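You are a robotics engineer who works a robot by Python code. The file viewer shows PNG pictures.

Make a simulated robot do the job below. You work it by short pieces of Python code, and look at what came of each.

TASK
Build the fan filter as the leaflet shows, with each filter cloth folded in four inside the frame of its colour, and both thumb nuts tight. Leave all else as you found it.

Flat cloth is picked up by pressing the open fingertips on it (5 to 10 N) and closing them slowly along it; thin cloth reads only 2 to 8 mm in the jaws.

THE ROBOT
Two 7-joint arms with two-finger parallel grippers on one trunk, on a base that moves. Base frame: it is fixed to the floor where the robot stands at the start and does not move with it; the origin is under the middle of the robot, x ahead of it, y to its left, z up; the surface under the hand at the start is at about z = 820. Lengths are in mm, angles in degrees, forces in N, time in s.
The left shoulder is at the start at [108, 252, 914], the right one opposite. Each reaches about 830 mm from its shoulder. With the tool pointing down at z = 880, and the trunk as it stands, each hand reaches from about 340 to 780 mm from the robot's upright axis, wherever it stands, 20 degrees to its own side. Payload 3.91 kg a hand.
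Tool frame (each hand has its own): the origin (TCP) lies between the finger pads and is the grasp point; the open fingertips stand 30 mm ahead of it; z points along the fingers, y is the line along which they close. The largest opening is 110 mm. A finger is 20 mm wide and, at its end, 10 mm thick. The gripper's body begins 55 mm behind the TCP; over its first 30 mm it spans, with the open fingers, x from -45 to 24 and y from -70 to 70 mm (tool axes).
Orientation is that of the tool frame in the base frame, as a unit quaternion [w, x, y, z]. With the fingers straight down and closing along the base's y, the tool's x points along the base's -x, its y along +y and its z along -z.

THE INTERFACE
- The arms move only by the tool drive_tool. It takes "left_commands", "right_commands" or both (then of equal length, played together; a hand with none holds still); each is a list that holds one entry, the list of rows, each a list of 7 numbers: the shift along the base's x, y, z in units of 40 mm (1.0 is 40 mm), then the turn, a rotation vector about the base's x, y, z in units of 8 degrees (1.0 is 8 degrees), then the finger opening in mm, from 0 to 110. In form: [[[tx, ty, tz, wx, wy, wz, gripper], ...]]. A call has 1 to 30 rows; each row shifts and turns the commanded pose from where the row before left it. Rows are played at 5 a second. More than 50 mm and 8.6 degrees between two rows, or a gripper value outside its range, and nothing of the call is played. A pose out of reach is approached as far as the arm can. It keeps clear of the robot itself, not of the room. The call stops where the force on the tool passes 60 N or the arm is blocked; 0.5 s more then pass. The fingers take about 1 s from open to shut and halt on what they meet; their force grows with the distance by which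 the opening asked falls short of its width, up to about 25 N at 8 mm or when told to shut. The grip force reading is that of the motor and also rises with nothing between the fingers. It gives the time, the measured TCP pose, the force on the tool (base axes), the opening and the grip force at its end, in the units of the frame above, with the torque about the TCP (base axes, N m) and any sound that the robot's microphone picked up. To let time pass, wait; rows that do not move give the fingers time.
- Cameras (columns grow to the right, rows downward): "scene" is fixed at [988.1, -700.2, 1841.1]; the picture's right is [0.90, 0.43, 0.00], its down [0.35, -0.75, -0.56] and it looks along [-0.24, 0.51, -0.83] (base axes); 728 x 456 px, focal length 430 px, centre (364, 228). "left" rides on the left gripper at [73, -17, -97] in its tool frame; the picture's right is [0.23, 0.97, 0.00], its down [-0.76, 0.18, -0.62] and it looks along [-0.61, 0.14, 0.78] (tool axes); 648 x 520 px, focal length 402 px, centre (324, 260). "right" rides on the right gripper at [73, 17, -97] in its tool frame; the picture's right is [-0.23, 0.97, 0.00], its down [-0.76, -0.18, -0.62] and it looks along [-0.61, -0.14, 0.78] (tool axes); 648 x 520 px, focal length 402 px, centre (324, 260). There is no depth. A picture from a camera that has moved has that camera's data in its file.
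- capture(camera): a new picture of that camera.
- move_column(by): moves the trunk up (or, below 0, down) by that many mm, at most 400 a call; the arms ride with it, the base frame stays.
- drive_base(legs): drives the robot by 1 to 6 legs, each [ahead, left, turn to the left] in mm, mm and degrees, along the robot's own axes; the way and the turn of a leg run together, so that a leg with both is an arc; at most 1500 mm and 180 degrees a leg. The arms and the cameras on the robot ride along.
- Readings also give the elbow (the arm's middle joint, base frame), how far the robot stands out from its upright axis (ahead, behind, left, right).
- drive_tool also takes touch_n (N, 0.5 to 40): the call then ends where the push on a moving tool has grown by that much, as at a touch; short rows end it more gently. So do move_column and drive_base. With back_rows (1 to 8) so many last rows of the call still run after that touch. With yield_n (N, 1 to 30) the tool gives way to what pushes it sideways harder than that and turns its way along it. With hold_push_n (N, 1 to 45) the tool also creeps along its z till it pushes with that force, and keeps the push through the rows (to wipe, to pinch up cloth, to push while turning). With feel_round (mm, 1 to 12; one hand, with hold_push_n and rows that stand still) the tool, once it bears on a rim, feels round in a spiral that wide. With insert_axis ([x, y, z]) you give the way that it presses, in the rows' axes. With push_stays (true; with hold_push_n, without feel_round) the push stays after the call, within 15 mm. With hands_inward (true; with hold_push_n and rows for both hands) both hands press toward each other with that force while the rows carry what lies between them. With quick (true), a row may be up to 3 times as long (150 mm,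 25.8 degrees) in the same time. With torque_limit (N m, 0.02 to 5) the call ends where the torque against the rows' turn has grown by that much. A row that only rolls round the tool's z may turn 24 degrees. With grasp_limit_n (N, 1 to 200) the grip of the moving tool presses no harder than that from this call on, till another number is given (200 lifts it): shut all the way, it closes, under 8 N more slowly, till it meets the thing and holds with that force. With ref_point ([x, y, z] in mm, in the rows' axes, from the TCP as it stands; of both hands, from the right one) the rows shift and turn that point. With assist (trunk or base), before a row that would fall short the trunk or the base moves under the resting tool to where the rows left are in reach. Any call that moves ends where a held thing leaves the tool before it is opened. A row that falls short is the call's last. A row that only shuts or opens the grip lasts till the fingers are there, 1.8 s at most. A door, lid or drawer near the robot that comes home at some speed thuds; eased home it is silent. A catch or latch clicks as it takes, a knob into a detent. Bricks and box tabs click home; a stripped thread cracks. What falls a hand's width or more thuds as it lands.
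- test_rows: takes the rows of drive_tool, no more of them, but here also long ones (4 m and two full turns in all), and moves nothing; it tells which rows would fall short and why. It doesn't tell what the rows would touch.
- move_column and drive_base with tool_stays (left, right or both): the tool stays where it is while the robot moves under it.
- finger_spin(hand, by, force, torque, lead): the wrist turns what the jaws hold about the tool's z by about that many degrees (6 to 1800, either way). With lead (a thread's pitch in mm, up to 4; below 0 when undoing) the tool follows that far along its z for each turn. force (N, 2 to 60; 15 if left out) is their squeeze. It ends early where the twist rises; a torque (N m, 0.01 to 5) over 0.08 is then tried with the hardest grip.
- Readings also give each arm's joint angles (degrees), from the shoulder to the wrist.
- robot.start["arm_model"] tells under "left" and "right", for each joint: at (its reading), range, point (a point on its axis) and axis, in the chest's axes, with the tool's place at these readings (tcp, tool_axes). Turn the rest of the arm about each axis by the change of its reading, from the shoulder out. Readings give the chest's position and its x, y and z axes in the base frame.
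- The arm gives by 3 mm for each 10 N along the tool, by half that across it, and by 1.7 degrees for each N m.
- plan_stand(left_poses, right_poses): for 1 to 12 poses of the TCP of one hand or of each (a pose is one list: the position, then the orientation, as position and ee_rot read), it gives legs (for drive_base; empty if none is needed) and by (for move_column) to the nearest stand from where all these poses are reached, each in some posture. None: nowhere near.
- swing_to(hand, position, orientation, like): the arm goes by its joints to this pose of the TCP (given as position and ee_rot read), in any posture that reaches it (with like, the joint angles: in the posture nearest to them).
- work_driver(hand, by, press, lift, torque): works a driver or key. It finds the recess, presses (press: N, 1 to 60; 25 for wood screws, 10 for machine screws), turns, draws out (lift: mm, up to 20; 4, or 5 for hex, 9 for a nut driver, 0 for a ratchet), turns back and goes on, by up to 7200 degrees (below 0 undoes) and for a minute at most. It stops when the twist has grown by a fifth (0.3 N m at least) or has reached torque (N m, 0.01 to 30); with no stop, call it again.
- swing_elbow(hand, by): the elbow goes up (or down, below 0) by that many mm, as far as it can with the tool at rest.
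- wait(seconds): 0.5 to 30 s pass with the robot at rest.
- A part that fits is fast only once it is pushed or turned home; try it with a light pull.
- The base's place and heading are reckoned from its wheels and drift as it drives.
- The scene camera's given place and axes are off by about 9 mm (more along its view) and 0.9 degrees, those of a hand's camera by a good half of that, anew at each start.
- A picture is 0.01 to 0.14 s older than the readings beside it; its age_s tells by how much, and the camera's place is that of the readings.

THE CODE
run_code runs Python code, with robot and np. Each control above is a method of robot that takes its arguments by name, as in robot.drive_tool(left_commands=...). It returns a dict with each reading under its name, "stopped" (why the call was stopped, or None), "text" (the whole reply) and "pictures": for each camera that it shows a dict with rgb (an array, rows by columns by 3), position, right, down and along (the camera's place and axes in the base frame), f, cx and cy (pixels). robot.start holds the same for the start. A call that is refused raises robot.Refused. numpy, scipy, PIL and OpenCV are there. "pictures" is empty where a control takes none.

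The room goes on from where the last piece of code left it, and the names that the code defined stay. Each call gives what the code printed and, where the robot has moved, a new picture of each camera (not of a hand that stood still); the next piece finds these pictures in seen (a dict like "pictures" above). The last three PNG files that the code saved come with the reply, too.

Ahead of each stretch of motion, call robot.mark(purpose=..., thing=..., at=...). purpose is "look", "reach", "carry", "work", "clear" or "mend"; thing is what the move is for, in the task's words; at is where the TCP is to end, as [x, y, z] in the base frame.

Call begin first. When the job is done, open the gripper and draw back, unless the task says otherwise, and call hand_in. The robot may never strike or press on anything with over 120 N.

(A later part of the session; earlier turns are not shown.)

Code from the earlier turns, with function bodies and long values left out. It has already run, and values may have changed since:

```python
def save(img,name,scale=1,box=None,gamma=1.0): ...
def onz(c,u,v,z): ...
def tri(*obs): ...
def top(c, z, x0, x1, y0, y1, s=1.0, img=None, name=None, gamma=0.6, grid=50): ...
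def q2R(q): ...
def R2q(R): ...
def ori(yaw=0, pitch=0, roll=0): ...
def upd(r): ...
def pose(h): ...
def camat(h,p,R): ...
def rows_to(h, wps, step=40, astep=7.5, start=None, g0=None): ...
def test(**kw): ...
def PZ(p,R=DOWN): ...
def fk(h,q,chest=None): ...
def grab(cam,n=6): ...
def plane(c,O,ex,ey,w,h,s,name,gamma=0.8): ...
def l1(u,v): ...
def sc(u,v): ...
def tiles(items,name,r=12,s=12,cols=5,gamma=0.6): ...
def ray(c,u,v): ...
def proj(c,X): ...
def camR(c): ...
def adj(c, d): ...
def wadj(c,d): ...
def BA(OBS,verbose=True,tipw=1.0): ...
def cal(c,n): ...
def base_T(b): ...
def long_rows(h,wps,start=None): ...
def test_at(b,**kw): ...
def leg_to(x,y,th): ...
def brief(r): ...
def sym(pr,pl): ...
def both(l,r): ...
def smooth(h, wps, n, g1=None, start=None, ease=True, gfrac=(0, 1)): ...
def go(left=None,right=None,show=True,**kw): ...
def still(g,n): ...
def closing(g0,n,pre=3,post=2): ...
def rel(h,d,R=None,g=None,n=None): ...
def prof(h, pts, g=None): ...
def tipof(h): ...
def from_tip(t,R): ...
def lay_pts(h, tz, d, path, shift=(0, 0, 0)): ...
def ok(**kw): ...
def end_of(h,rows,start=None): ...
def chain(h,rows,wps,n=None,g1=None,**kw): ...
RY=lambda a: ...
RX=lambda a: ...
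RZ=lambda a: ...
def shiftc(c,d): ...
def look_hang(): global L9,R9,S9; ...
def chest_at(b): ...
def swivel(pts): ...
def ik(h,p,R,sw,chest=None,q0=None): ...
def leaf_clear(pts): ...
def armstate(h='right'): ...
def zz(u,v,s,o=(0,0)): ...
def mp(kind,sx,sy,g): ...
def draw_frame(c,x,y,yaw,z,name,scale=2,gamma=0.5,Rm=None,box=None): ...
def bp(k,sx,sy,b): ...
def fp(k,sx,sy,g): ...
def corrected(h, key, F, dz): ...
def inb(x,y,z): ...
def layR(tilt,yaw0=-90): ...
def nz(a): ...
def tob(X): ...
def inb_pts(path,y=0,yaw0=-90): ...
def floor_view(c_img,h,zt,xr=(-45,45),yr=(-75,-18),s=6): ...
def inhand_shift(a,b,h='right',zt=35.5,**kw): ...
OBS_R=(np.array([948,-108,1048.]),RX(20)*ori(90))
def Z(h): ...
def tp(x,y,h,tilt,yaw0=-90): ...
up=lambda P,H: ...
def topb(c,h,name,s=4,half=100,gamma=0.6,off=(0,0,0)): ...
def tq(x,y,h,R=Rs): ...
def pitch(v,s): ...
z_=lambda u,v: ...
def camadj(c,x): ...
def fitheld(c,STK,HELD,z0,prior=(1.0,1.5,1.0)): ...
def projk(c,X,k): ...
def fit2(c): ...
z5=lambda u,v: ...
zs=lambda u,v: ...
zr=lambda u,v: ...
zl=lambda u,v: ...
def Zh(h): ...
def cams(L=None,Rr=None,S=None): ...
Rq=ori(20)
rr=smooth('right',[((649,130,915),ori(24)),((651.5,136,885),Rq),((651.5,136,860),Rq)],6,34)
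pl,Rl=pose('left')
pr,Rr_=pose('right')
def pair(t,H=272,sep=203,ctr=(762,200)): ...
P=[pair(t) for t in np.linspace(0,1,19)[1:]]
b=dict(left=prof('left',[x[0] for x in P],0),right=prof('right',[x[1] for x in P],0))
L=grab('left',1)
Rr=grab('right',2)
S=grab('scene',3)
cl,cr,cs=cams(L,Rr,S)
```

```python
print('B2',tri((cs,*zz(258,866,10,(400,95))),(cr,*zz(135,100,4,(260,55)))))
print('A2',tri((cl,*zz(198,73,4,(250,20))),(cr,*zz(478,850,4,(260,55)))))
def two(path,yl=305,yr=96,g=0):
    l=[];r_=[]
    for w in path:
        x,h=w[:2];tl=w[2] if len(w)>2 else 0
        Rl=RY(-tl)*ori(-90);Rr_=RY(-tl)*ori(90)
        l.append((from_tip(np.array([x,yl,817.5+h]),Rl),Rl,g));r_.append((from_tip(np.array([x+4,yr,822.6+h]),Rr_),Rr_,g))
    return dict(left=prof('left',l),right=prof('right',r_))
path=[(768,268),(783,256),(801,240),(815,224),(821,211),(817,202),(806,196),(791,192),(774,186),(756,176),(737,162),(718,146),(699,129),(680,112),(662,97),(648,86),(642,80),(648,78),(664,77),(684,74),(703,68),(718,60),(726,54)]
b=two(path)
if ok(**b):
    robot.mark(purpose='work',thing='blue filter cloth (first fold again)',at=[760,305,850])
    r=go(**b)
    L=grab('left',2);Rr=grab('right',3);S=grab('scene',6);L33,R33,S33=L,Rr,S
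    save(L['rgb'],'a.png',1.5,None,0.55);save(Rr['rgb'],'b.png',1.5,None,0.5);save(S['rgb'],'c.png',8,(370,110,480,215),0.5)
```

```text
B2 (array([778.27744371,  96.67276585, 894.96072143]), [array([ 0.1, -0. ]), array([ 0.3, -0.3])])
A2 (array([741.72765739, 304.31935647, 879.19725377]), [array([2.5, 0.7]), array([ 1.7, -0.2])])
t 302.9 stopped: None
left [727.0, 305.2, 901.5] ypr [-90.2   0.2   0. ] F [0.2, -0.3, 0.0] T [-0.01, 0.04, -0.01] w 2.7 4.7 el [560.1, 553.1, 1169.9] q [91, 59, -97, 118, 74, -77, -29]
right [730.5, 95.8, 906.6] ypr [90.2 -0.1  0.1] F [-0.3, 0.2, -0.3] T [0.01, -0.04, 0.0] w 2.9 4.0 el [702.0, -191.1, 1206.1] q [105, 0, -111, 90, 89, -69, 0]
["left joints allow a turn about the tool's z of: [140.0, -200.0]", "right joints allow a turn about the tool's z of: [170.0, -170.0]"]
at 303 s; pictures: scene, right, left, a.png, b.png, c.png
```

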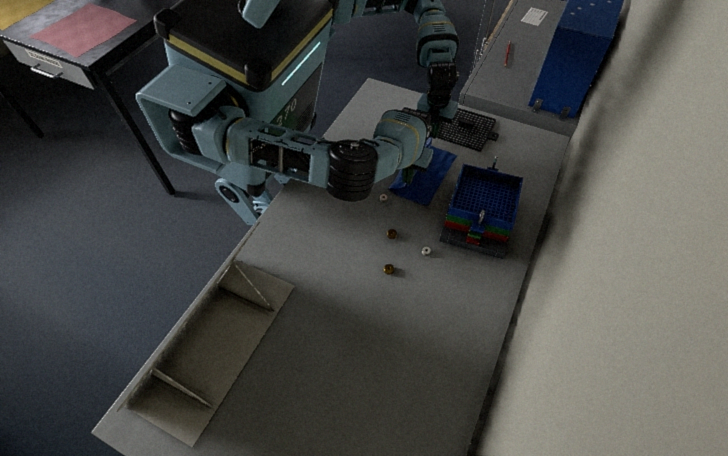

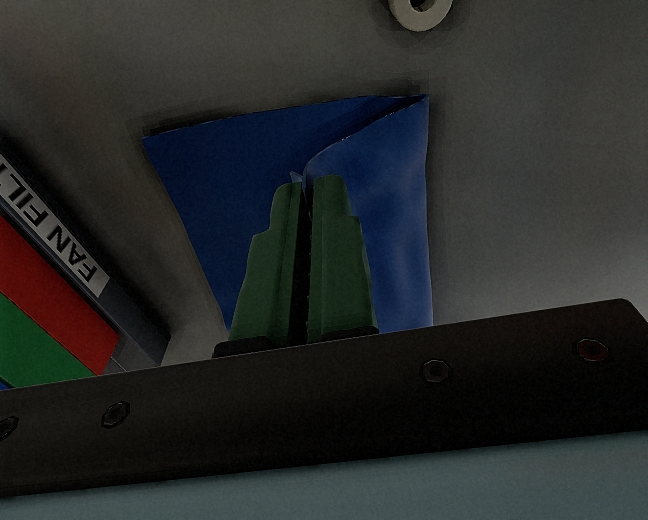

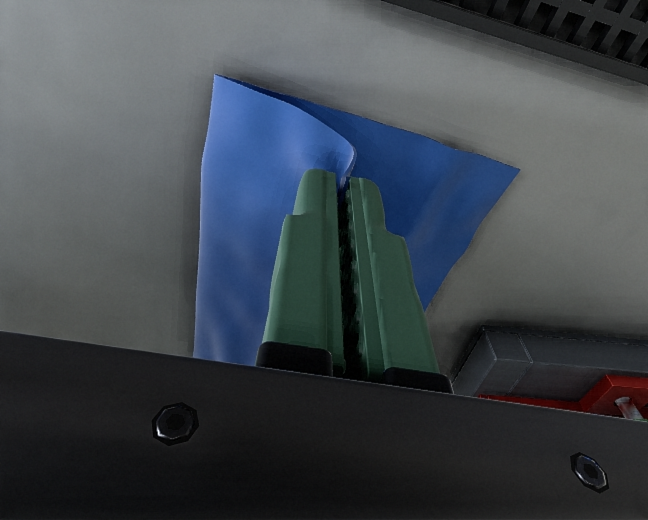

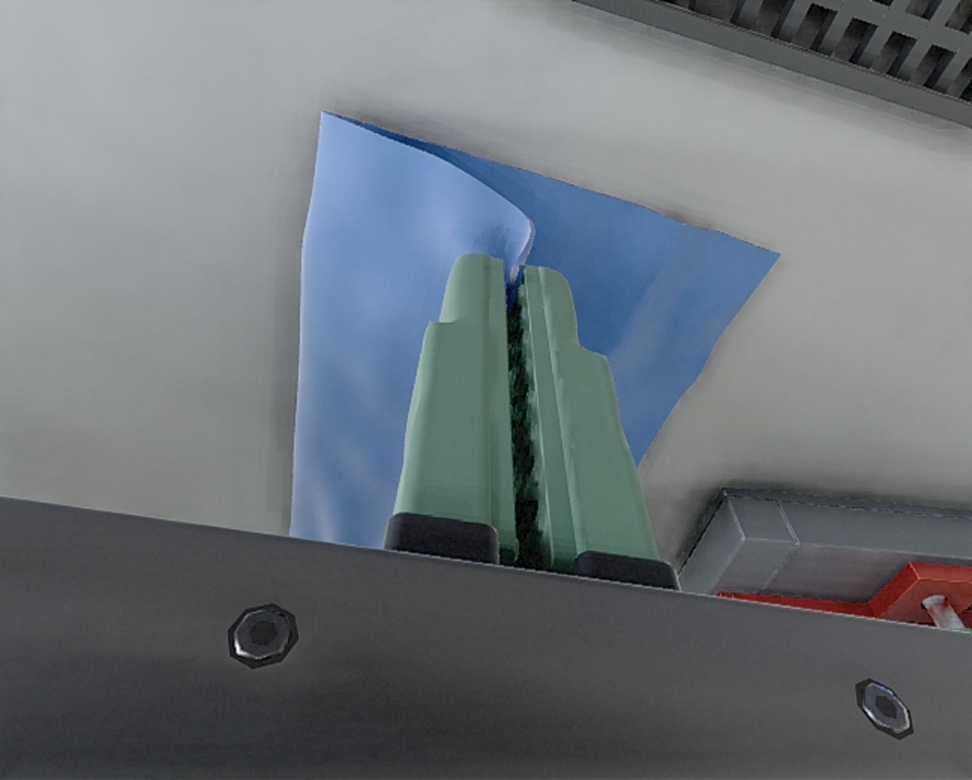

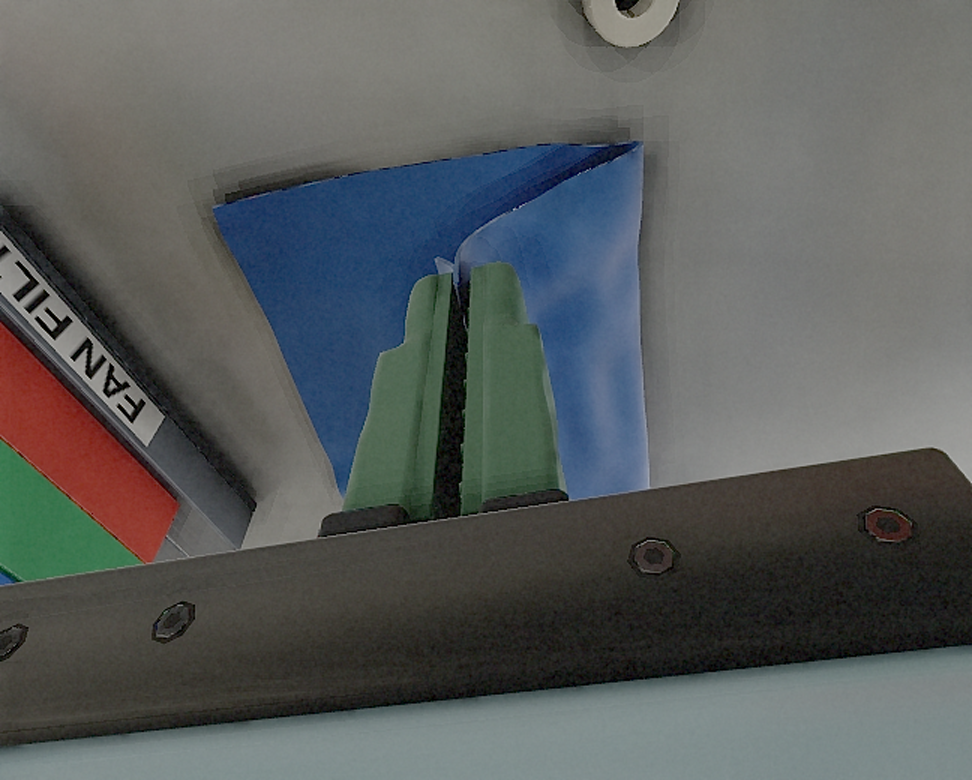

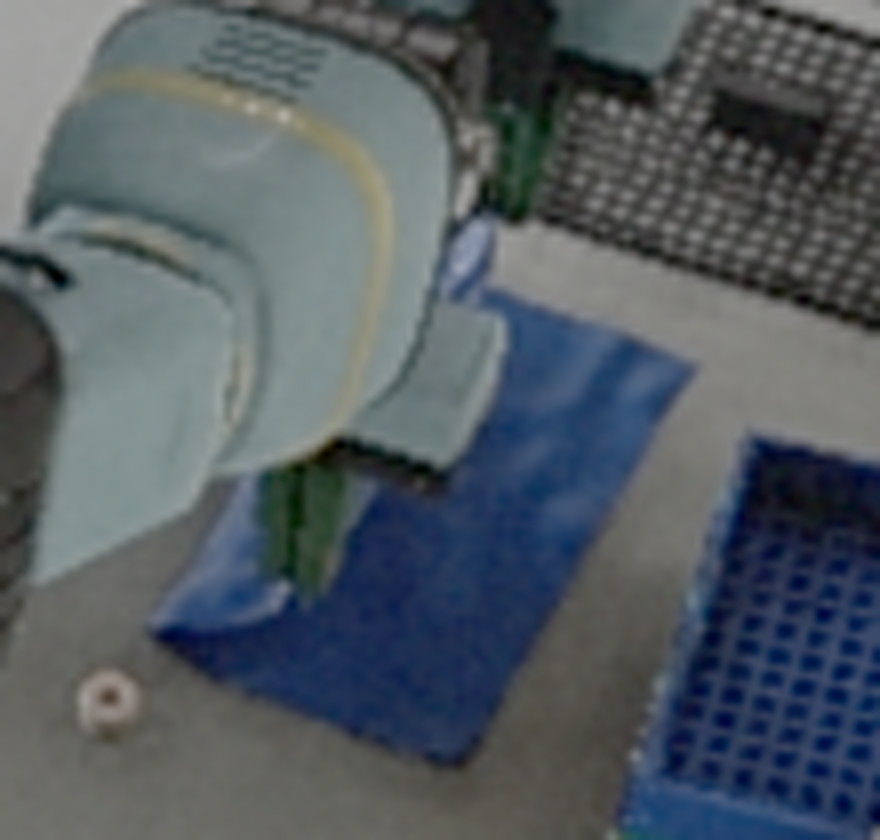

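```python
cl=cal(L33,'left');cr=cal(R33,'right')
print('L bottom corner',onz(cl,520,169.5,819).round(1),'fold',onz(cl,215,74.5,821).round(1),'tip',tipof('left').round(1))
print('R bottom corner',onz(cr,142.5,138,825).round(1),'fold',onz(cr,428,95,826).round(1),'tip',tipof('right').round(1))
top(cl,820,640,840,200,350,4,None,'a.png',0.55,20);top(cr,825,640,840,50,200,4,None,'b.png',0.45,20)
save(L33['rgb'],'c.png',8,(300,130,390,220),0.5)
```

```text
L bottom corner [815.1 309.1 819. ] fold [677.4 319.7 821. ] tip [727.  305.1 871.5]
R bottom corner [807.9  73.4 825. ] fold [677.8  82.7 826. ] tip [730.5  95.8 876.6]
at 303 s; pictures: a.png, b.png, c.png
```

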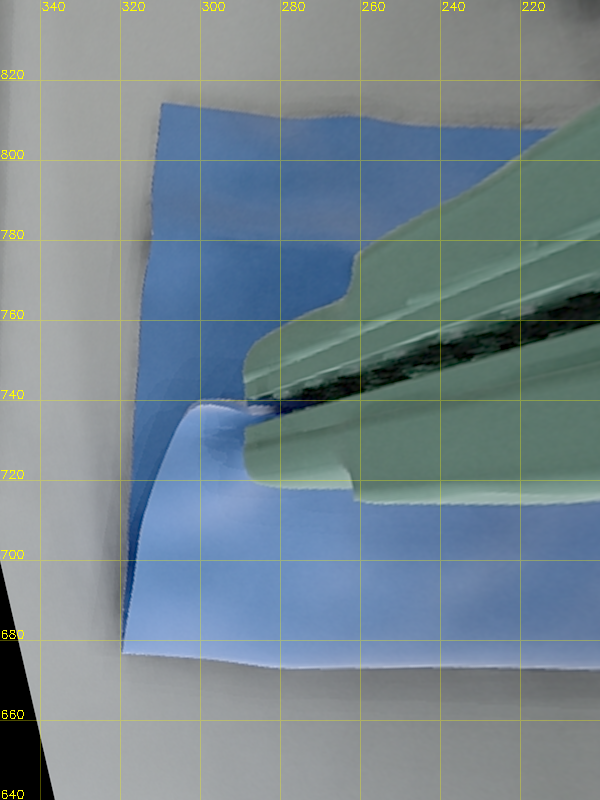

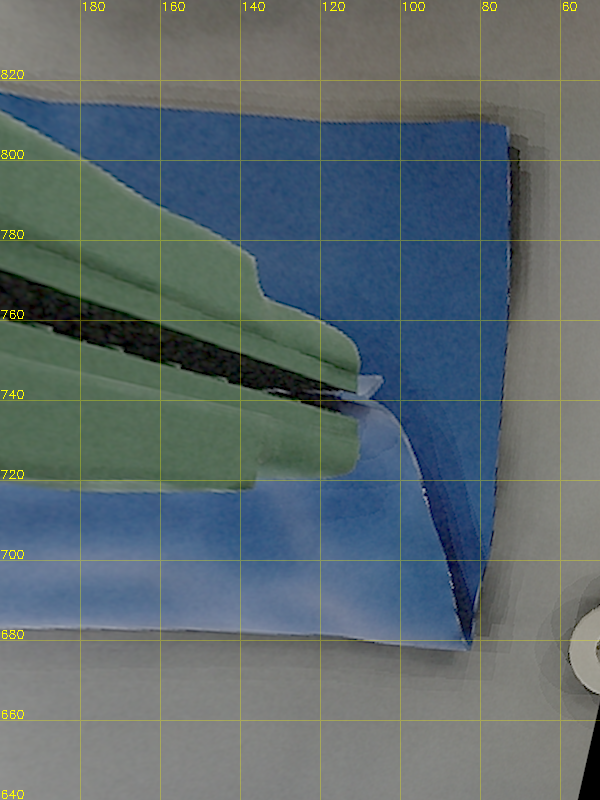

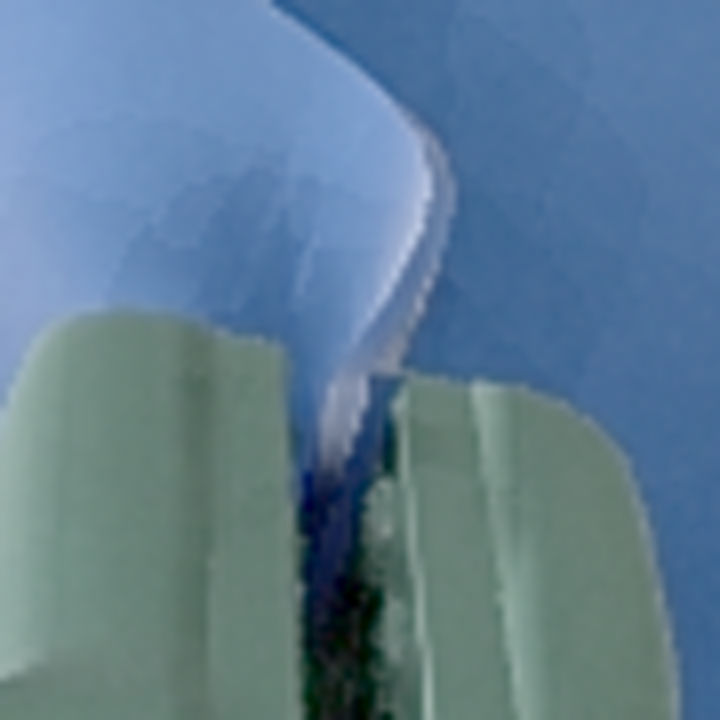

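```python
Rl=ori(-93);Rq=ori(87)
lp=[(738,304,52),(752,302.5,47),(766,300.5,39),(778,298.5,29),(787,297,18),(792,296,9),(794,296,4.5)]
rp=[(738,94.5,51),(748,93,46),(758,91,38),(766,89,29),(772,87.5,18),(775,86.5,9),(776.5,86.5,4)]
b=dict(left=prof('left',[((x,y,847.5+h),Rl) for x,y,h in lp],0),right=prof('right',[((x,y,852.6+h),Rq) for x,y,h in rp],0))
if ok(**b):
    r=go(**b)
    L=grab('left',2);Rr=grab('right',3)
    top(cal(L,'left'),821,660,850,200,350,4,None,'a.png',0.55,20);top(cal(Rr,'right'),826,660,850,40,190,4,None,'b.png',0.45,20)
    save(L['rgb'],'c.png',1.5,None,0.55)
```

```text
t 304.7 stopped: None
left [793.5, 295.9, 852.9] ypr [-92.8  -0.2  -0.2] F [0.5, -0.9, 1.0] T [-0.01, 0.09, 0.0] w 2.7 4.4 el [601.0, 511.9, 1147.9] q [88, 49, -98, 99, 75, -72, -39]
right [776.2, 86.5, 856.9] ypr [87.2  0.3 -0.2] F [-0.6, 0.1, 1.7] T [0.02, -0.04, -0.01] w 2.9 4.3 el [698.0, -184.9, 1171.9] q [99, -2, -113, 77, 88, -66, -7]
["left joints allow a turn about the tool's z of: [130.0, -210.0]", "right joints allow a turn about the tool's z of: [180.0, -160.0]"]
at 305 s; pictures: scene, right, left, a.png, b.png, c.png
```

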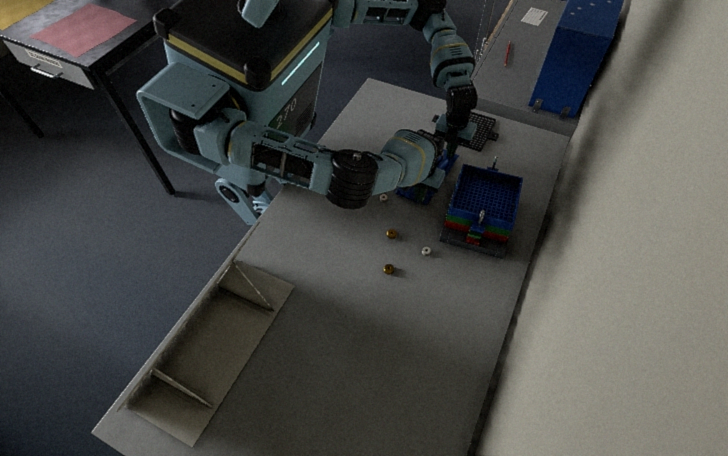

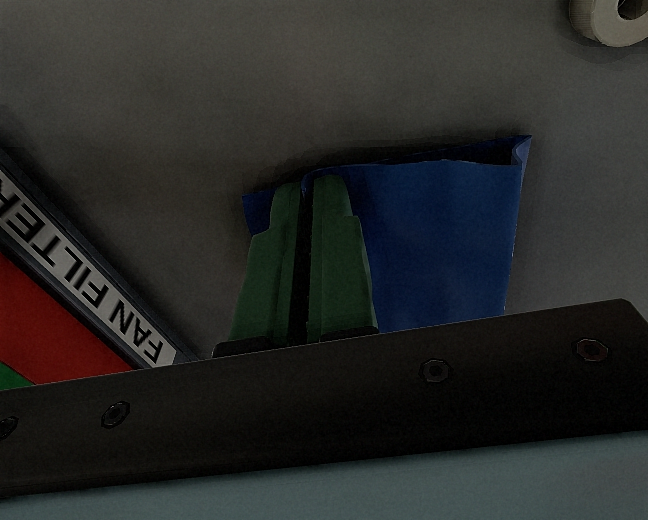

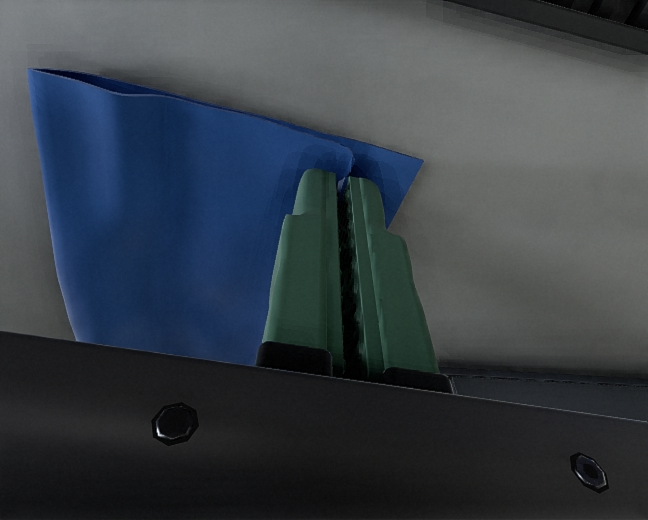

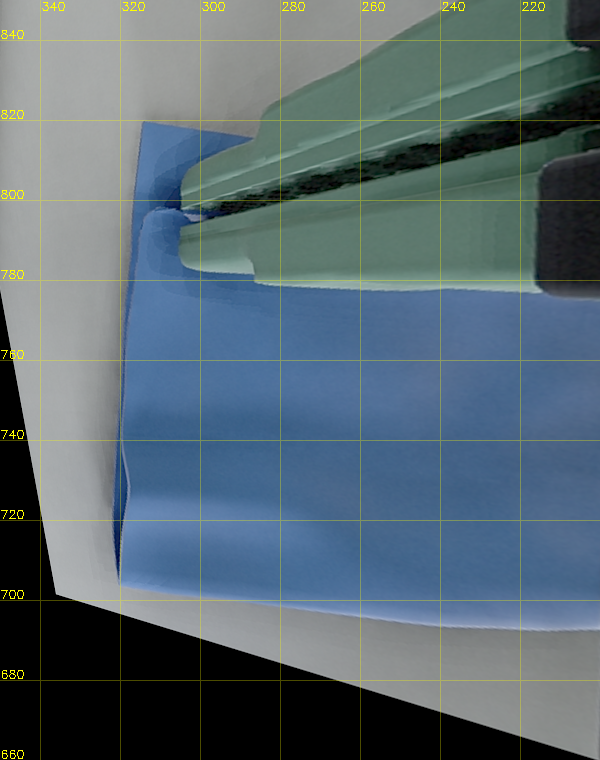

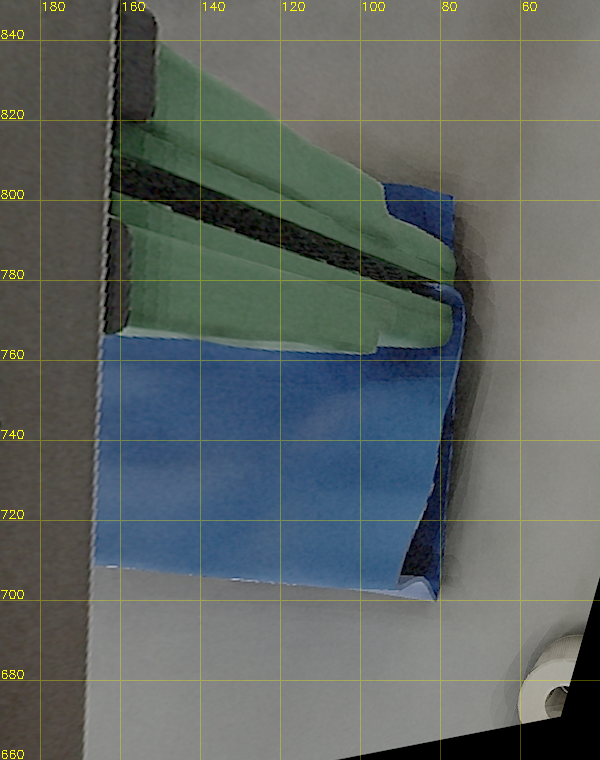

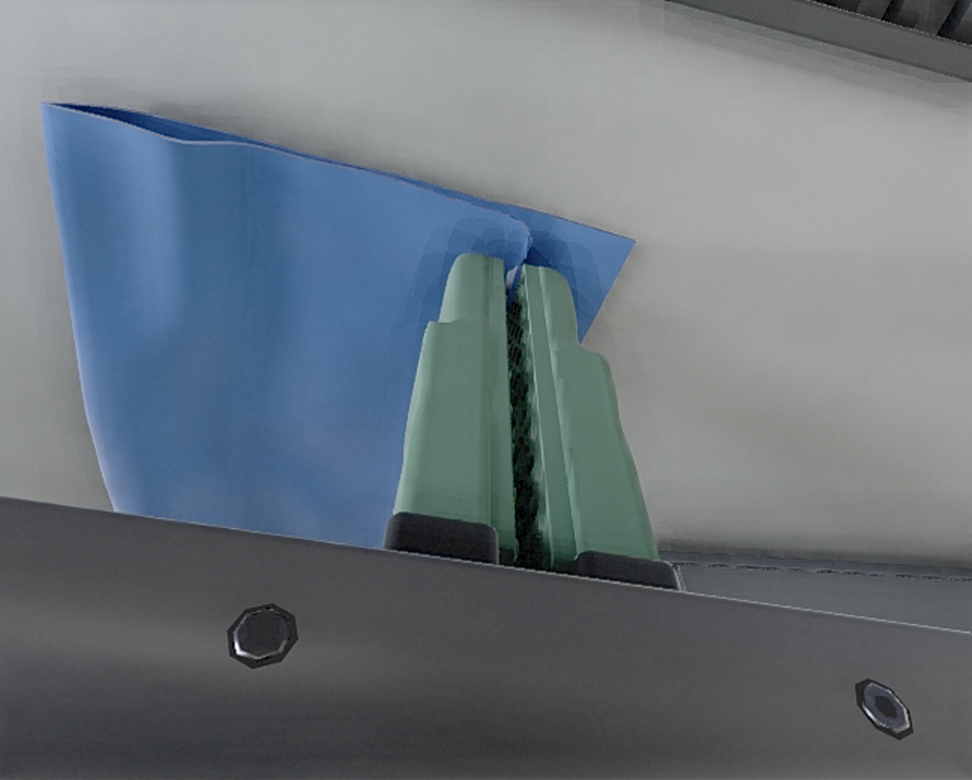

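```python
pl,Rl=pose('left');pr,Rq=pose('right')
ll=prof('left',[(pl+[1,0,0],Rl,8),(pl+[3,0,0],Rl,16),(pl+[6,0,0],Rl,24),(pl+[7,0,3],Rl,26),(pl+[7,0,14],Rl,26),(pl+[6,0,36],Rl,26)])
rr=prof('right',[(pr+[0,0,-0.5],Rq,8),(pr+[0,0,-0.5],Rq,16),(pr+[1,0,-0.5],Rq,24),(pr+[1,0,3],Rq,26),(pr+[1,0,14],Rq,26),(pr+[1,0,36],Rq,26)])
rr=chain('right',rr,[((780,60,1010),Rq),((820,-80,1060),RX(12)*ori(90)),OBS_R],15,110)
ll=chain('left',ll,[((785,290,960),ori(-75)),((735,225,965),ori(-15)),((728,200,945),ori(-3))],15,60)
b=both(ll,rr)
print(max(np.linalg.norm(x[3:6])*8 for x in ll))
if ok(**b):
    robot.mark(purpose='reach',thing='blue filter cloth',at=[755,197,849])
    r=go(**b)
    L=grab('left',3);Rr=grab('right',3);S=grab('scene',4);L34,R34=L,Rr
    top(cal(L,'left'),821,660,850,50,350,3.5,None,'a.png',0.55,20)
    save(L['rgb'],'b.png',1.6,None,0.55);save(Rr['rgb'],'c.png',4,(420,70,648,300),0.55)
```

```text
6.577120517682672
t 309.5 stopped: None
left [727.6, 199.8, 944.4] ypr [-3.1  0.1  0.5] F [-1.5, 1.2, -1.1] T [-0.15, -0.2, 0.0] w 59.9 0.1 el [626.2, 489.0, 1159.8] q [92, 43, -90, 119, 76, -87, 73]
right [947.1, -107.6, 1048.3] ypr [89.6 20.   0.1] F [-0.6, -0.2, -0.4] T [0.06, -0.08, -0.03] w 107.8 0.1 el [683.9, -333.9, 1238.1] q [109, 25, -96, 62, 111, -76, -55]
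["left joints allow a turn about the tool's z of: [240.0, -100.0]", "right joints allow a turn about the tool's z of: [240.0, -110.0]"]
at 310 s; pictures: scene, right, left, a.png, b.png, c.png
```

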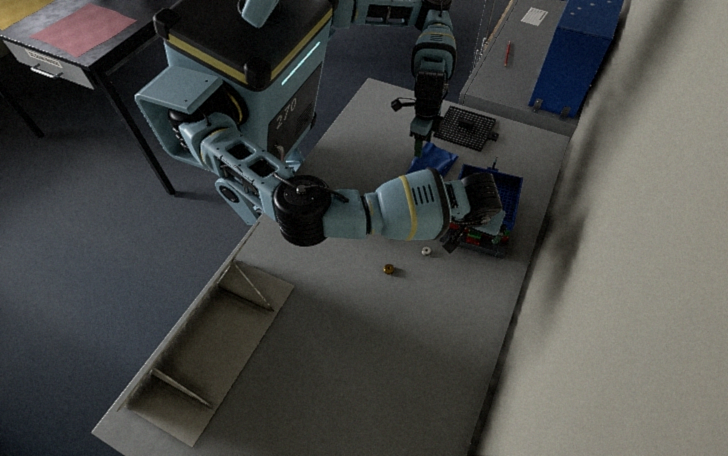

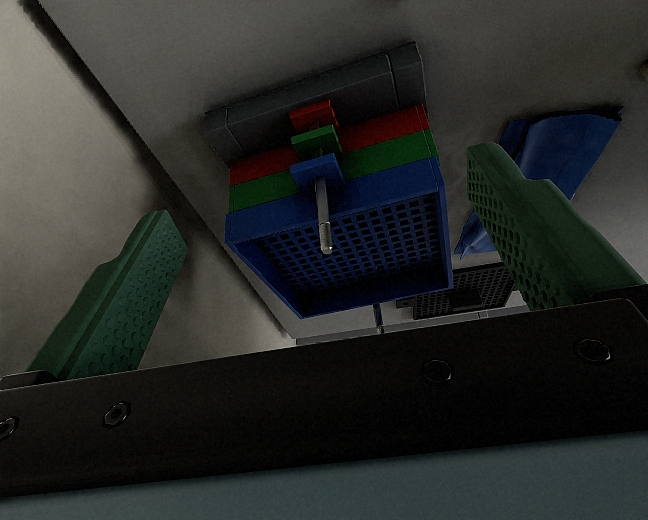

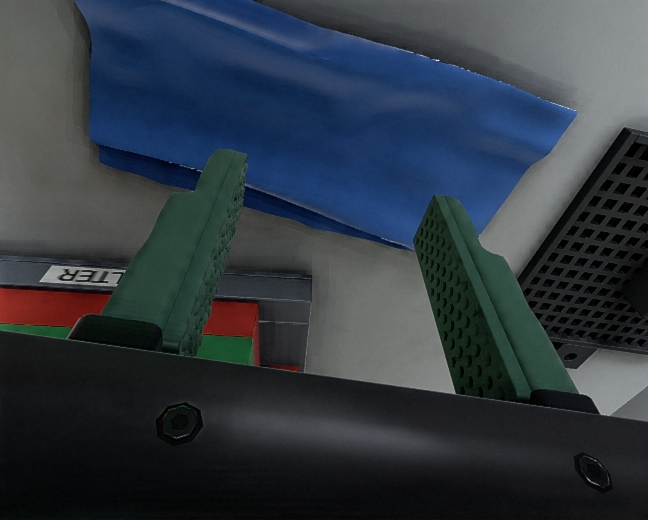

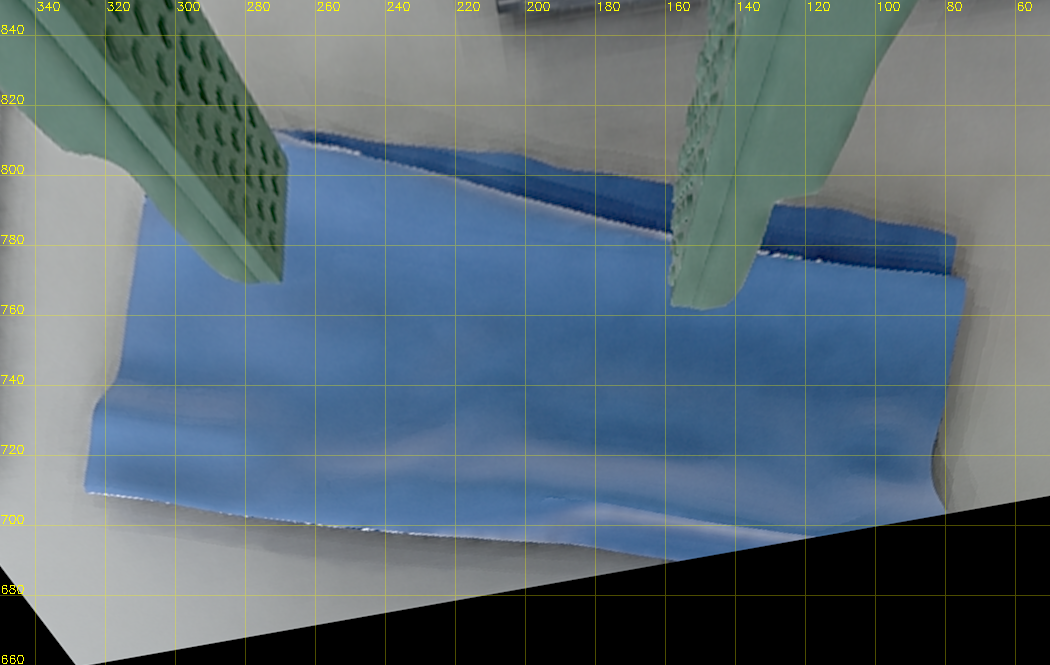

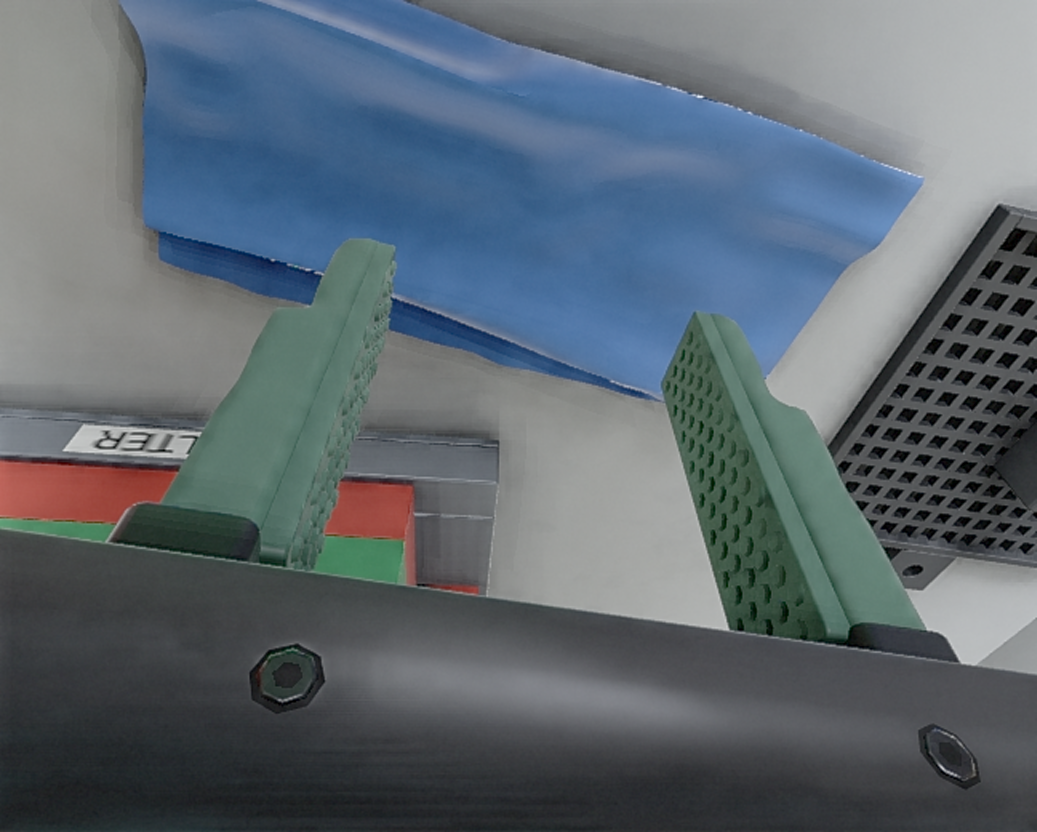

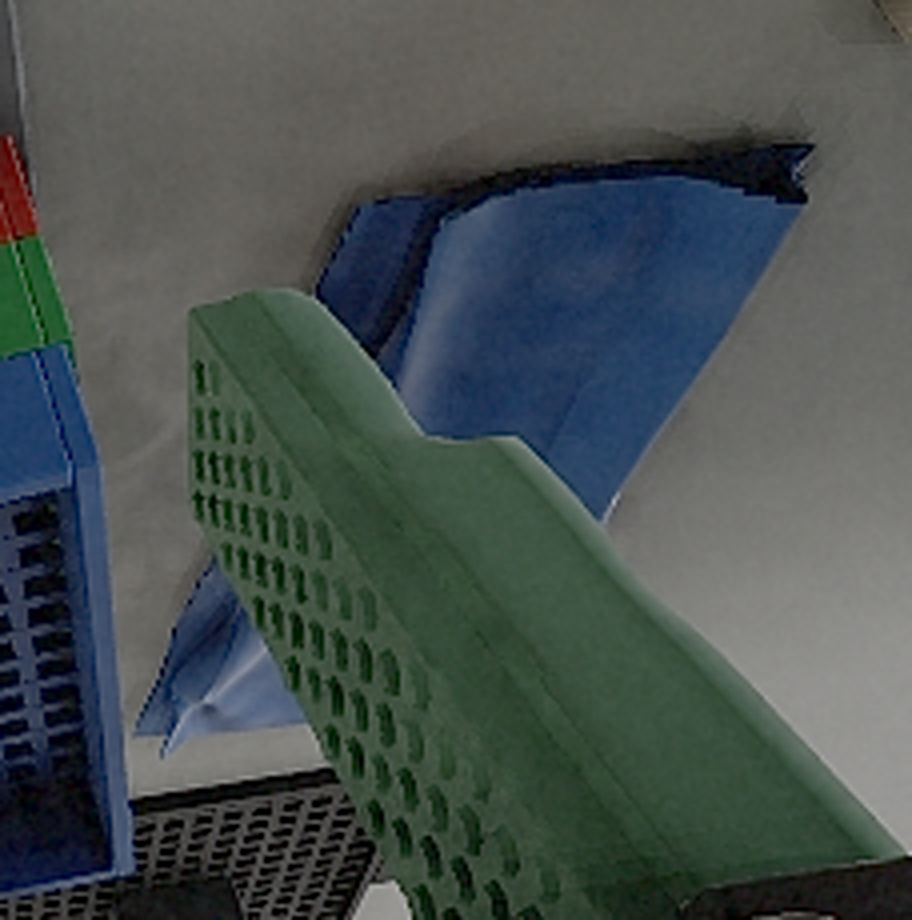

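```python
Rr=grab('right',10);S=grab('scene',10)
save(Rr['rgb'],'a.png',8,(495,90,635,160),0.33);save(Rr['rgb'],'b.png',12,(445,200,515,270),0.4);save(S['rgb'],'c.png',14,(400,130,470,185),0.45)
```

```text
at 310 s; pictures: a.png, b.png, c.png
```

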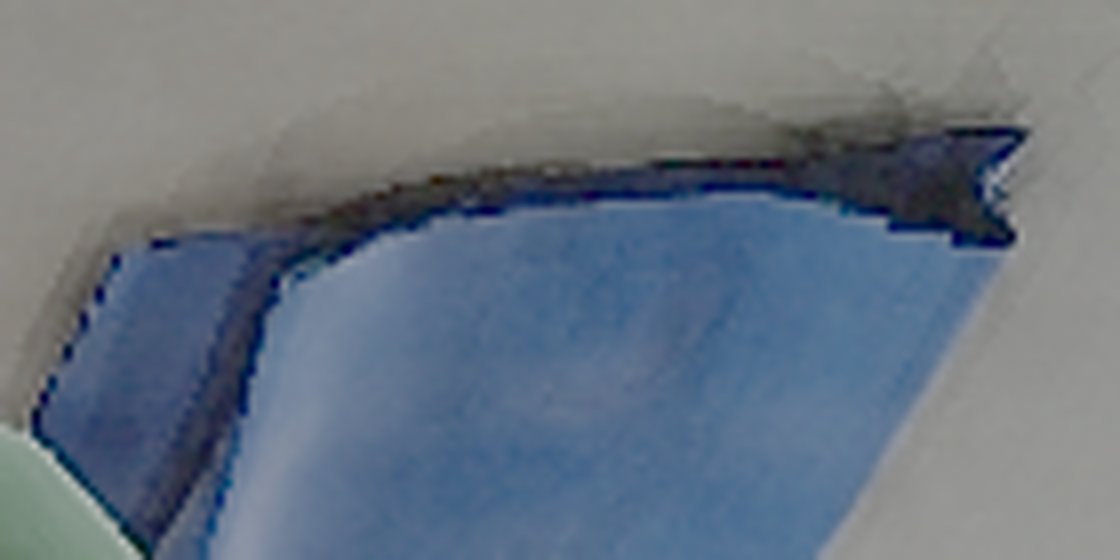

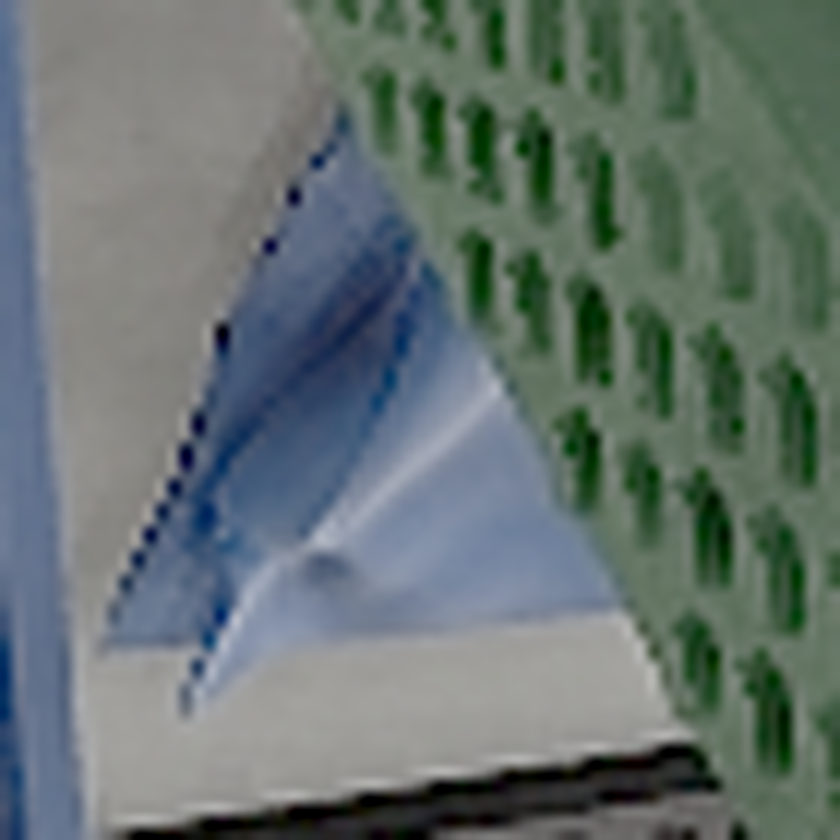

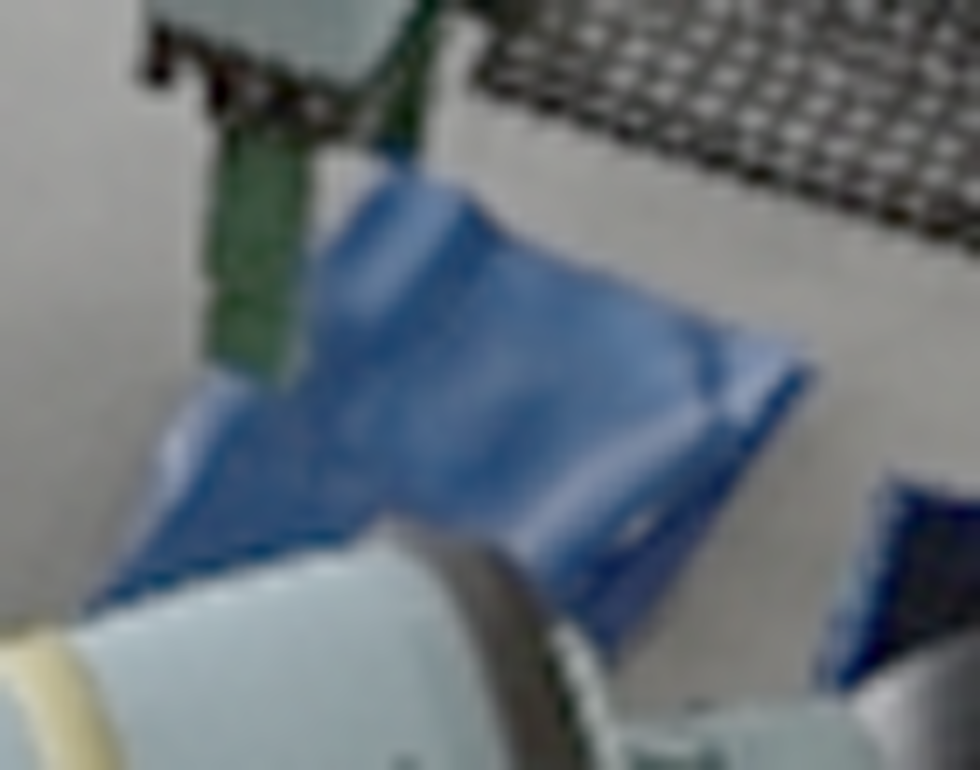

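```python
R0=ori(-9.5)
ll=smooth('left',[((743,199.5,915),R0),((746,199.5,885),R0),((746,199.5,856),R0)],5,62)
if ok(left=ll):
    r=go(left=ll,show=False)
    r=go(left=closing(62,12,3,3),hold_push_n=9)
    L=grab('left',2);Rr=grab('right',5)
    save(L['rgb'],'a.png',1.6,None,0.55);save(Rr['rgb'],'b.png',4,(420,70,648,300),0.5)
```

```text
t 321.9 stopped: None
left [746.5, 198.5, 848.5] ypr [-9.4  0.1 -0.3] F [-1.6, 1.3, 9.0] T [-0.12, -0.1, -0.01] w 6.5 4.9 el [624.8, 472.1, 1117.1] q [84, 40, -95, 108, 68, -77, 62]
right [947.3, -107.7, 1048.1] ypr [89.6 20.   0.1] F [-0.4, -0.3, -0.1] T [0.05, -0.05, -0.02] w 107.8 0.1 el [684.0, -332.9, 1237.1] q [109, 24, -96, 62, 111, -76, -55]
['left_mean force: [-1.28, 1.53, 8.59]', 'right_mean force: [-0.6, -0.3, -0.2]', "left joints allow a turn about the tool's z of: [240.0, -140.0]"]
at 322 s; pictures: scene, left, a.png, b.png
```

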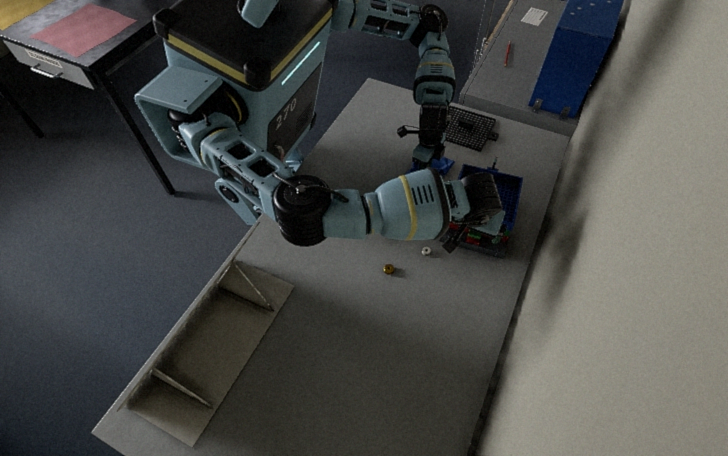

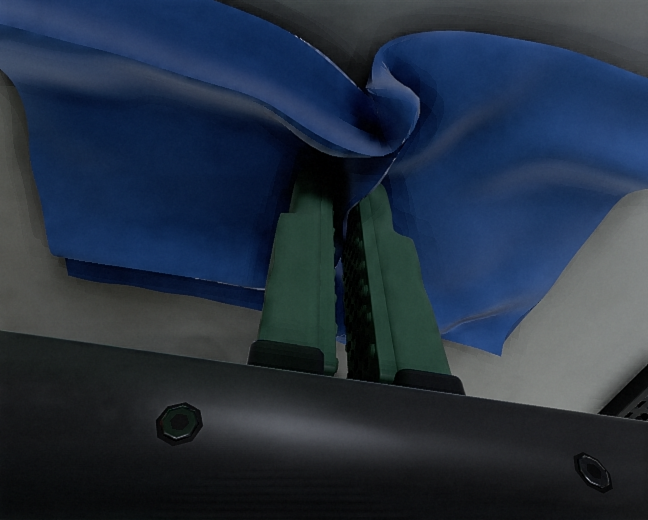

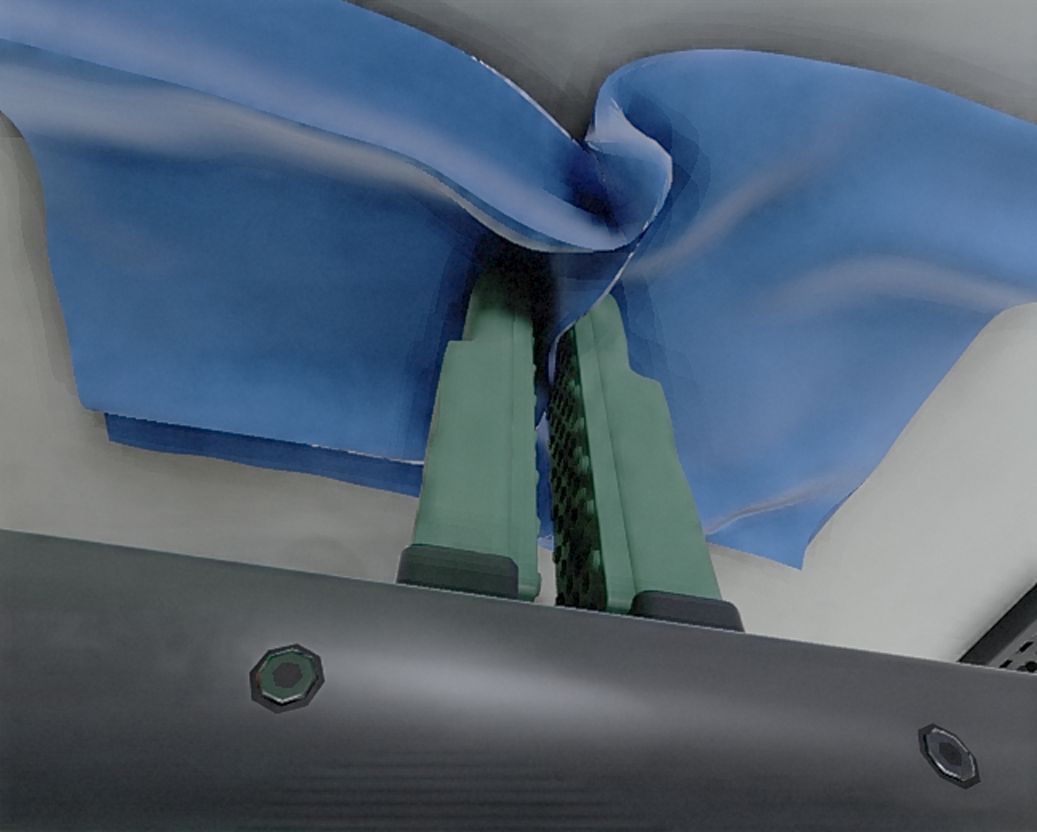

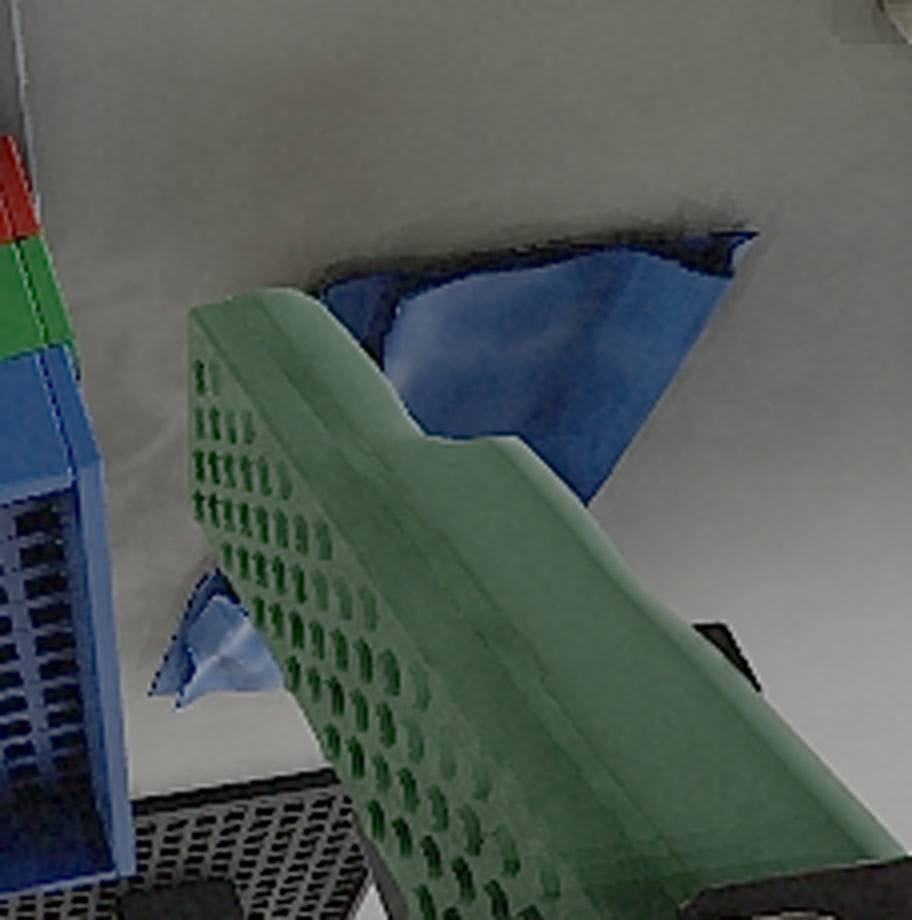

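```python
r=go(left=[[0,0,2.5/40,0,0,0,4.],[0,0,0,0,0,0,0.],[0,0,0,0,0,0,0.]],show=False)
print(r['left_position'],r['left_grip_width'],r['left_grip_force'])
p,R=pose('left')
r=go(left=prof('left',[(p+[0,0,z],R) for z in(4,12,22,30,34)],0))
L=grab('left',2);Rr=grab('right',5);S=grab('scene',5)
save(L['rgb'],'a.png',1.6,None,0.55);save(Rr['rgb'],'b.png',4,(420,70,648,300),0.5);save(S['rgb'],'c.png',12,(400,125,470,185),0.45)
```

```text
[746.2, 199.0, 848.7] 3.1 24.9
t 324.7 stopped: None
left [746.5, 199.6, 880.9] ypr [-9.4  0.1 -0.2] F [-1.2, 1.4, -1.4] T [-0.19, -0.16, -0.01] w 3.1 24.6 el [625.1, 477.9, 1131.1] q [86, 41, -93, 111, 70, -80, 62]
right [947.7, -107.6, 1048.1] ypr [89.6 20.   0.1] F [-0.5, -0.3, 0.1] T [0.05, -0.06, -0.02] w 107.8 0.0 el [684.0, -333.0, 1237.9] q [109, 24, -96, 62, 111, -76, -55]
["left joints allow a turn about the tool's z of: [240.0, -110.0]"]
at 325 s; pictures: scene, left, a.png, b.png, c.png
```

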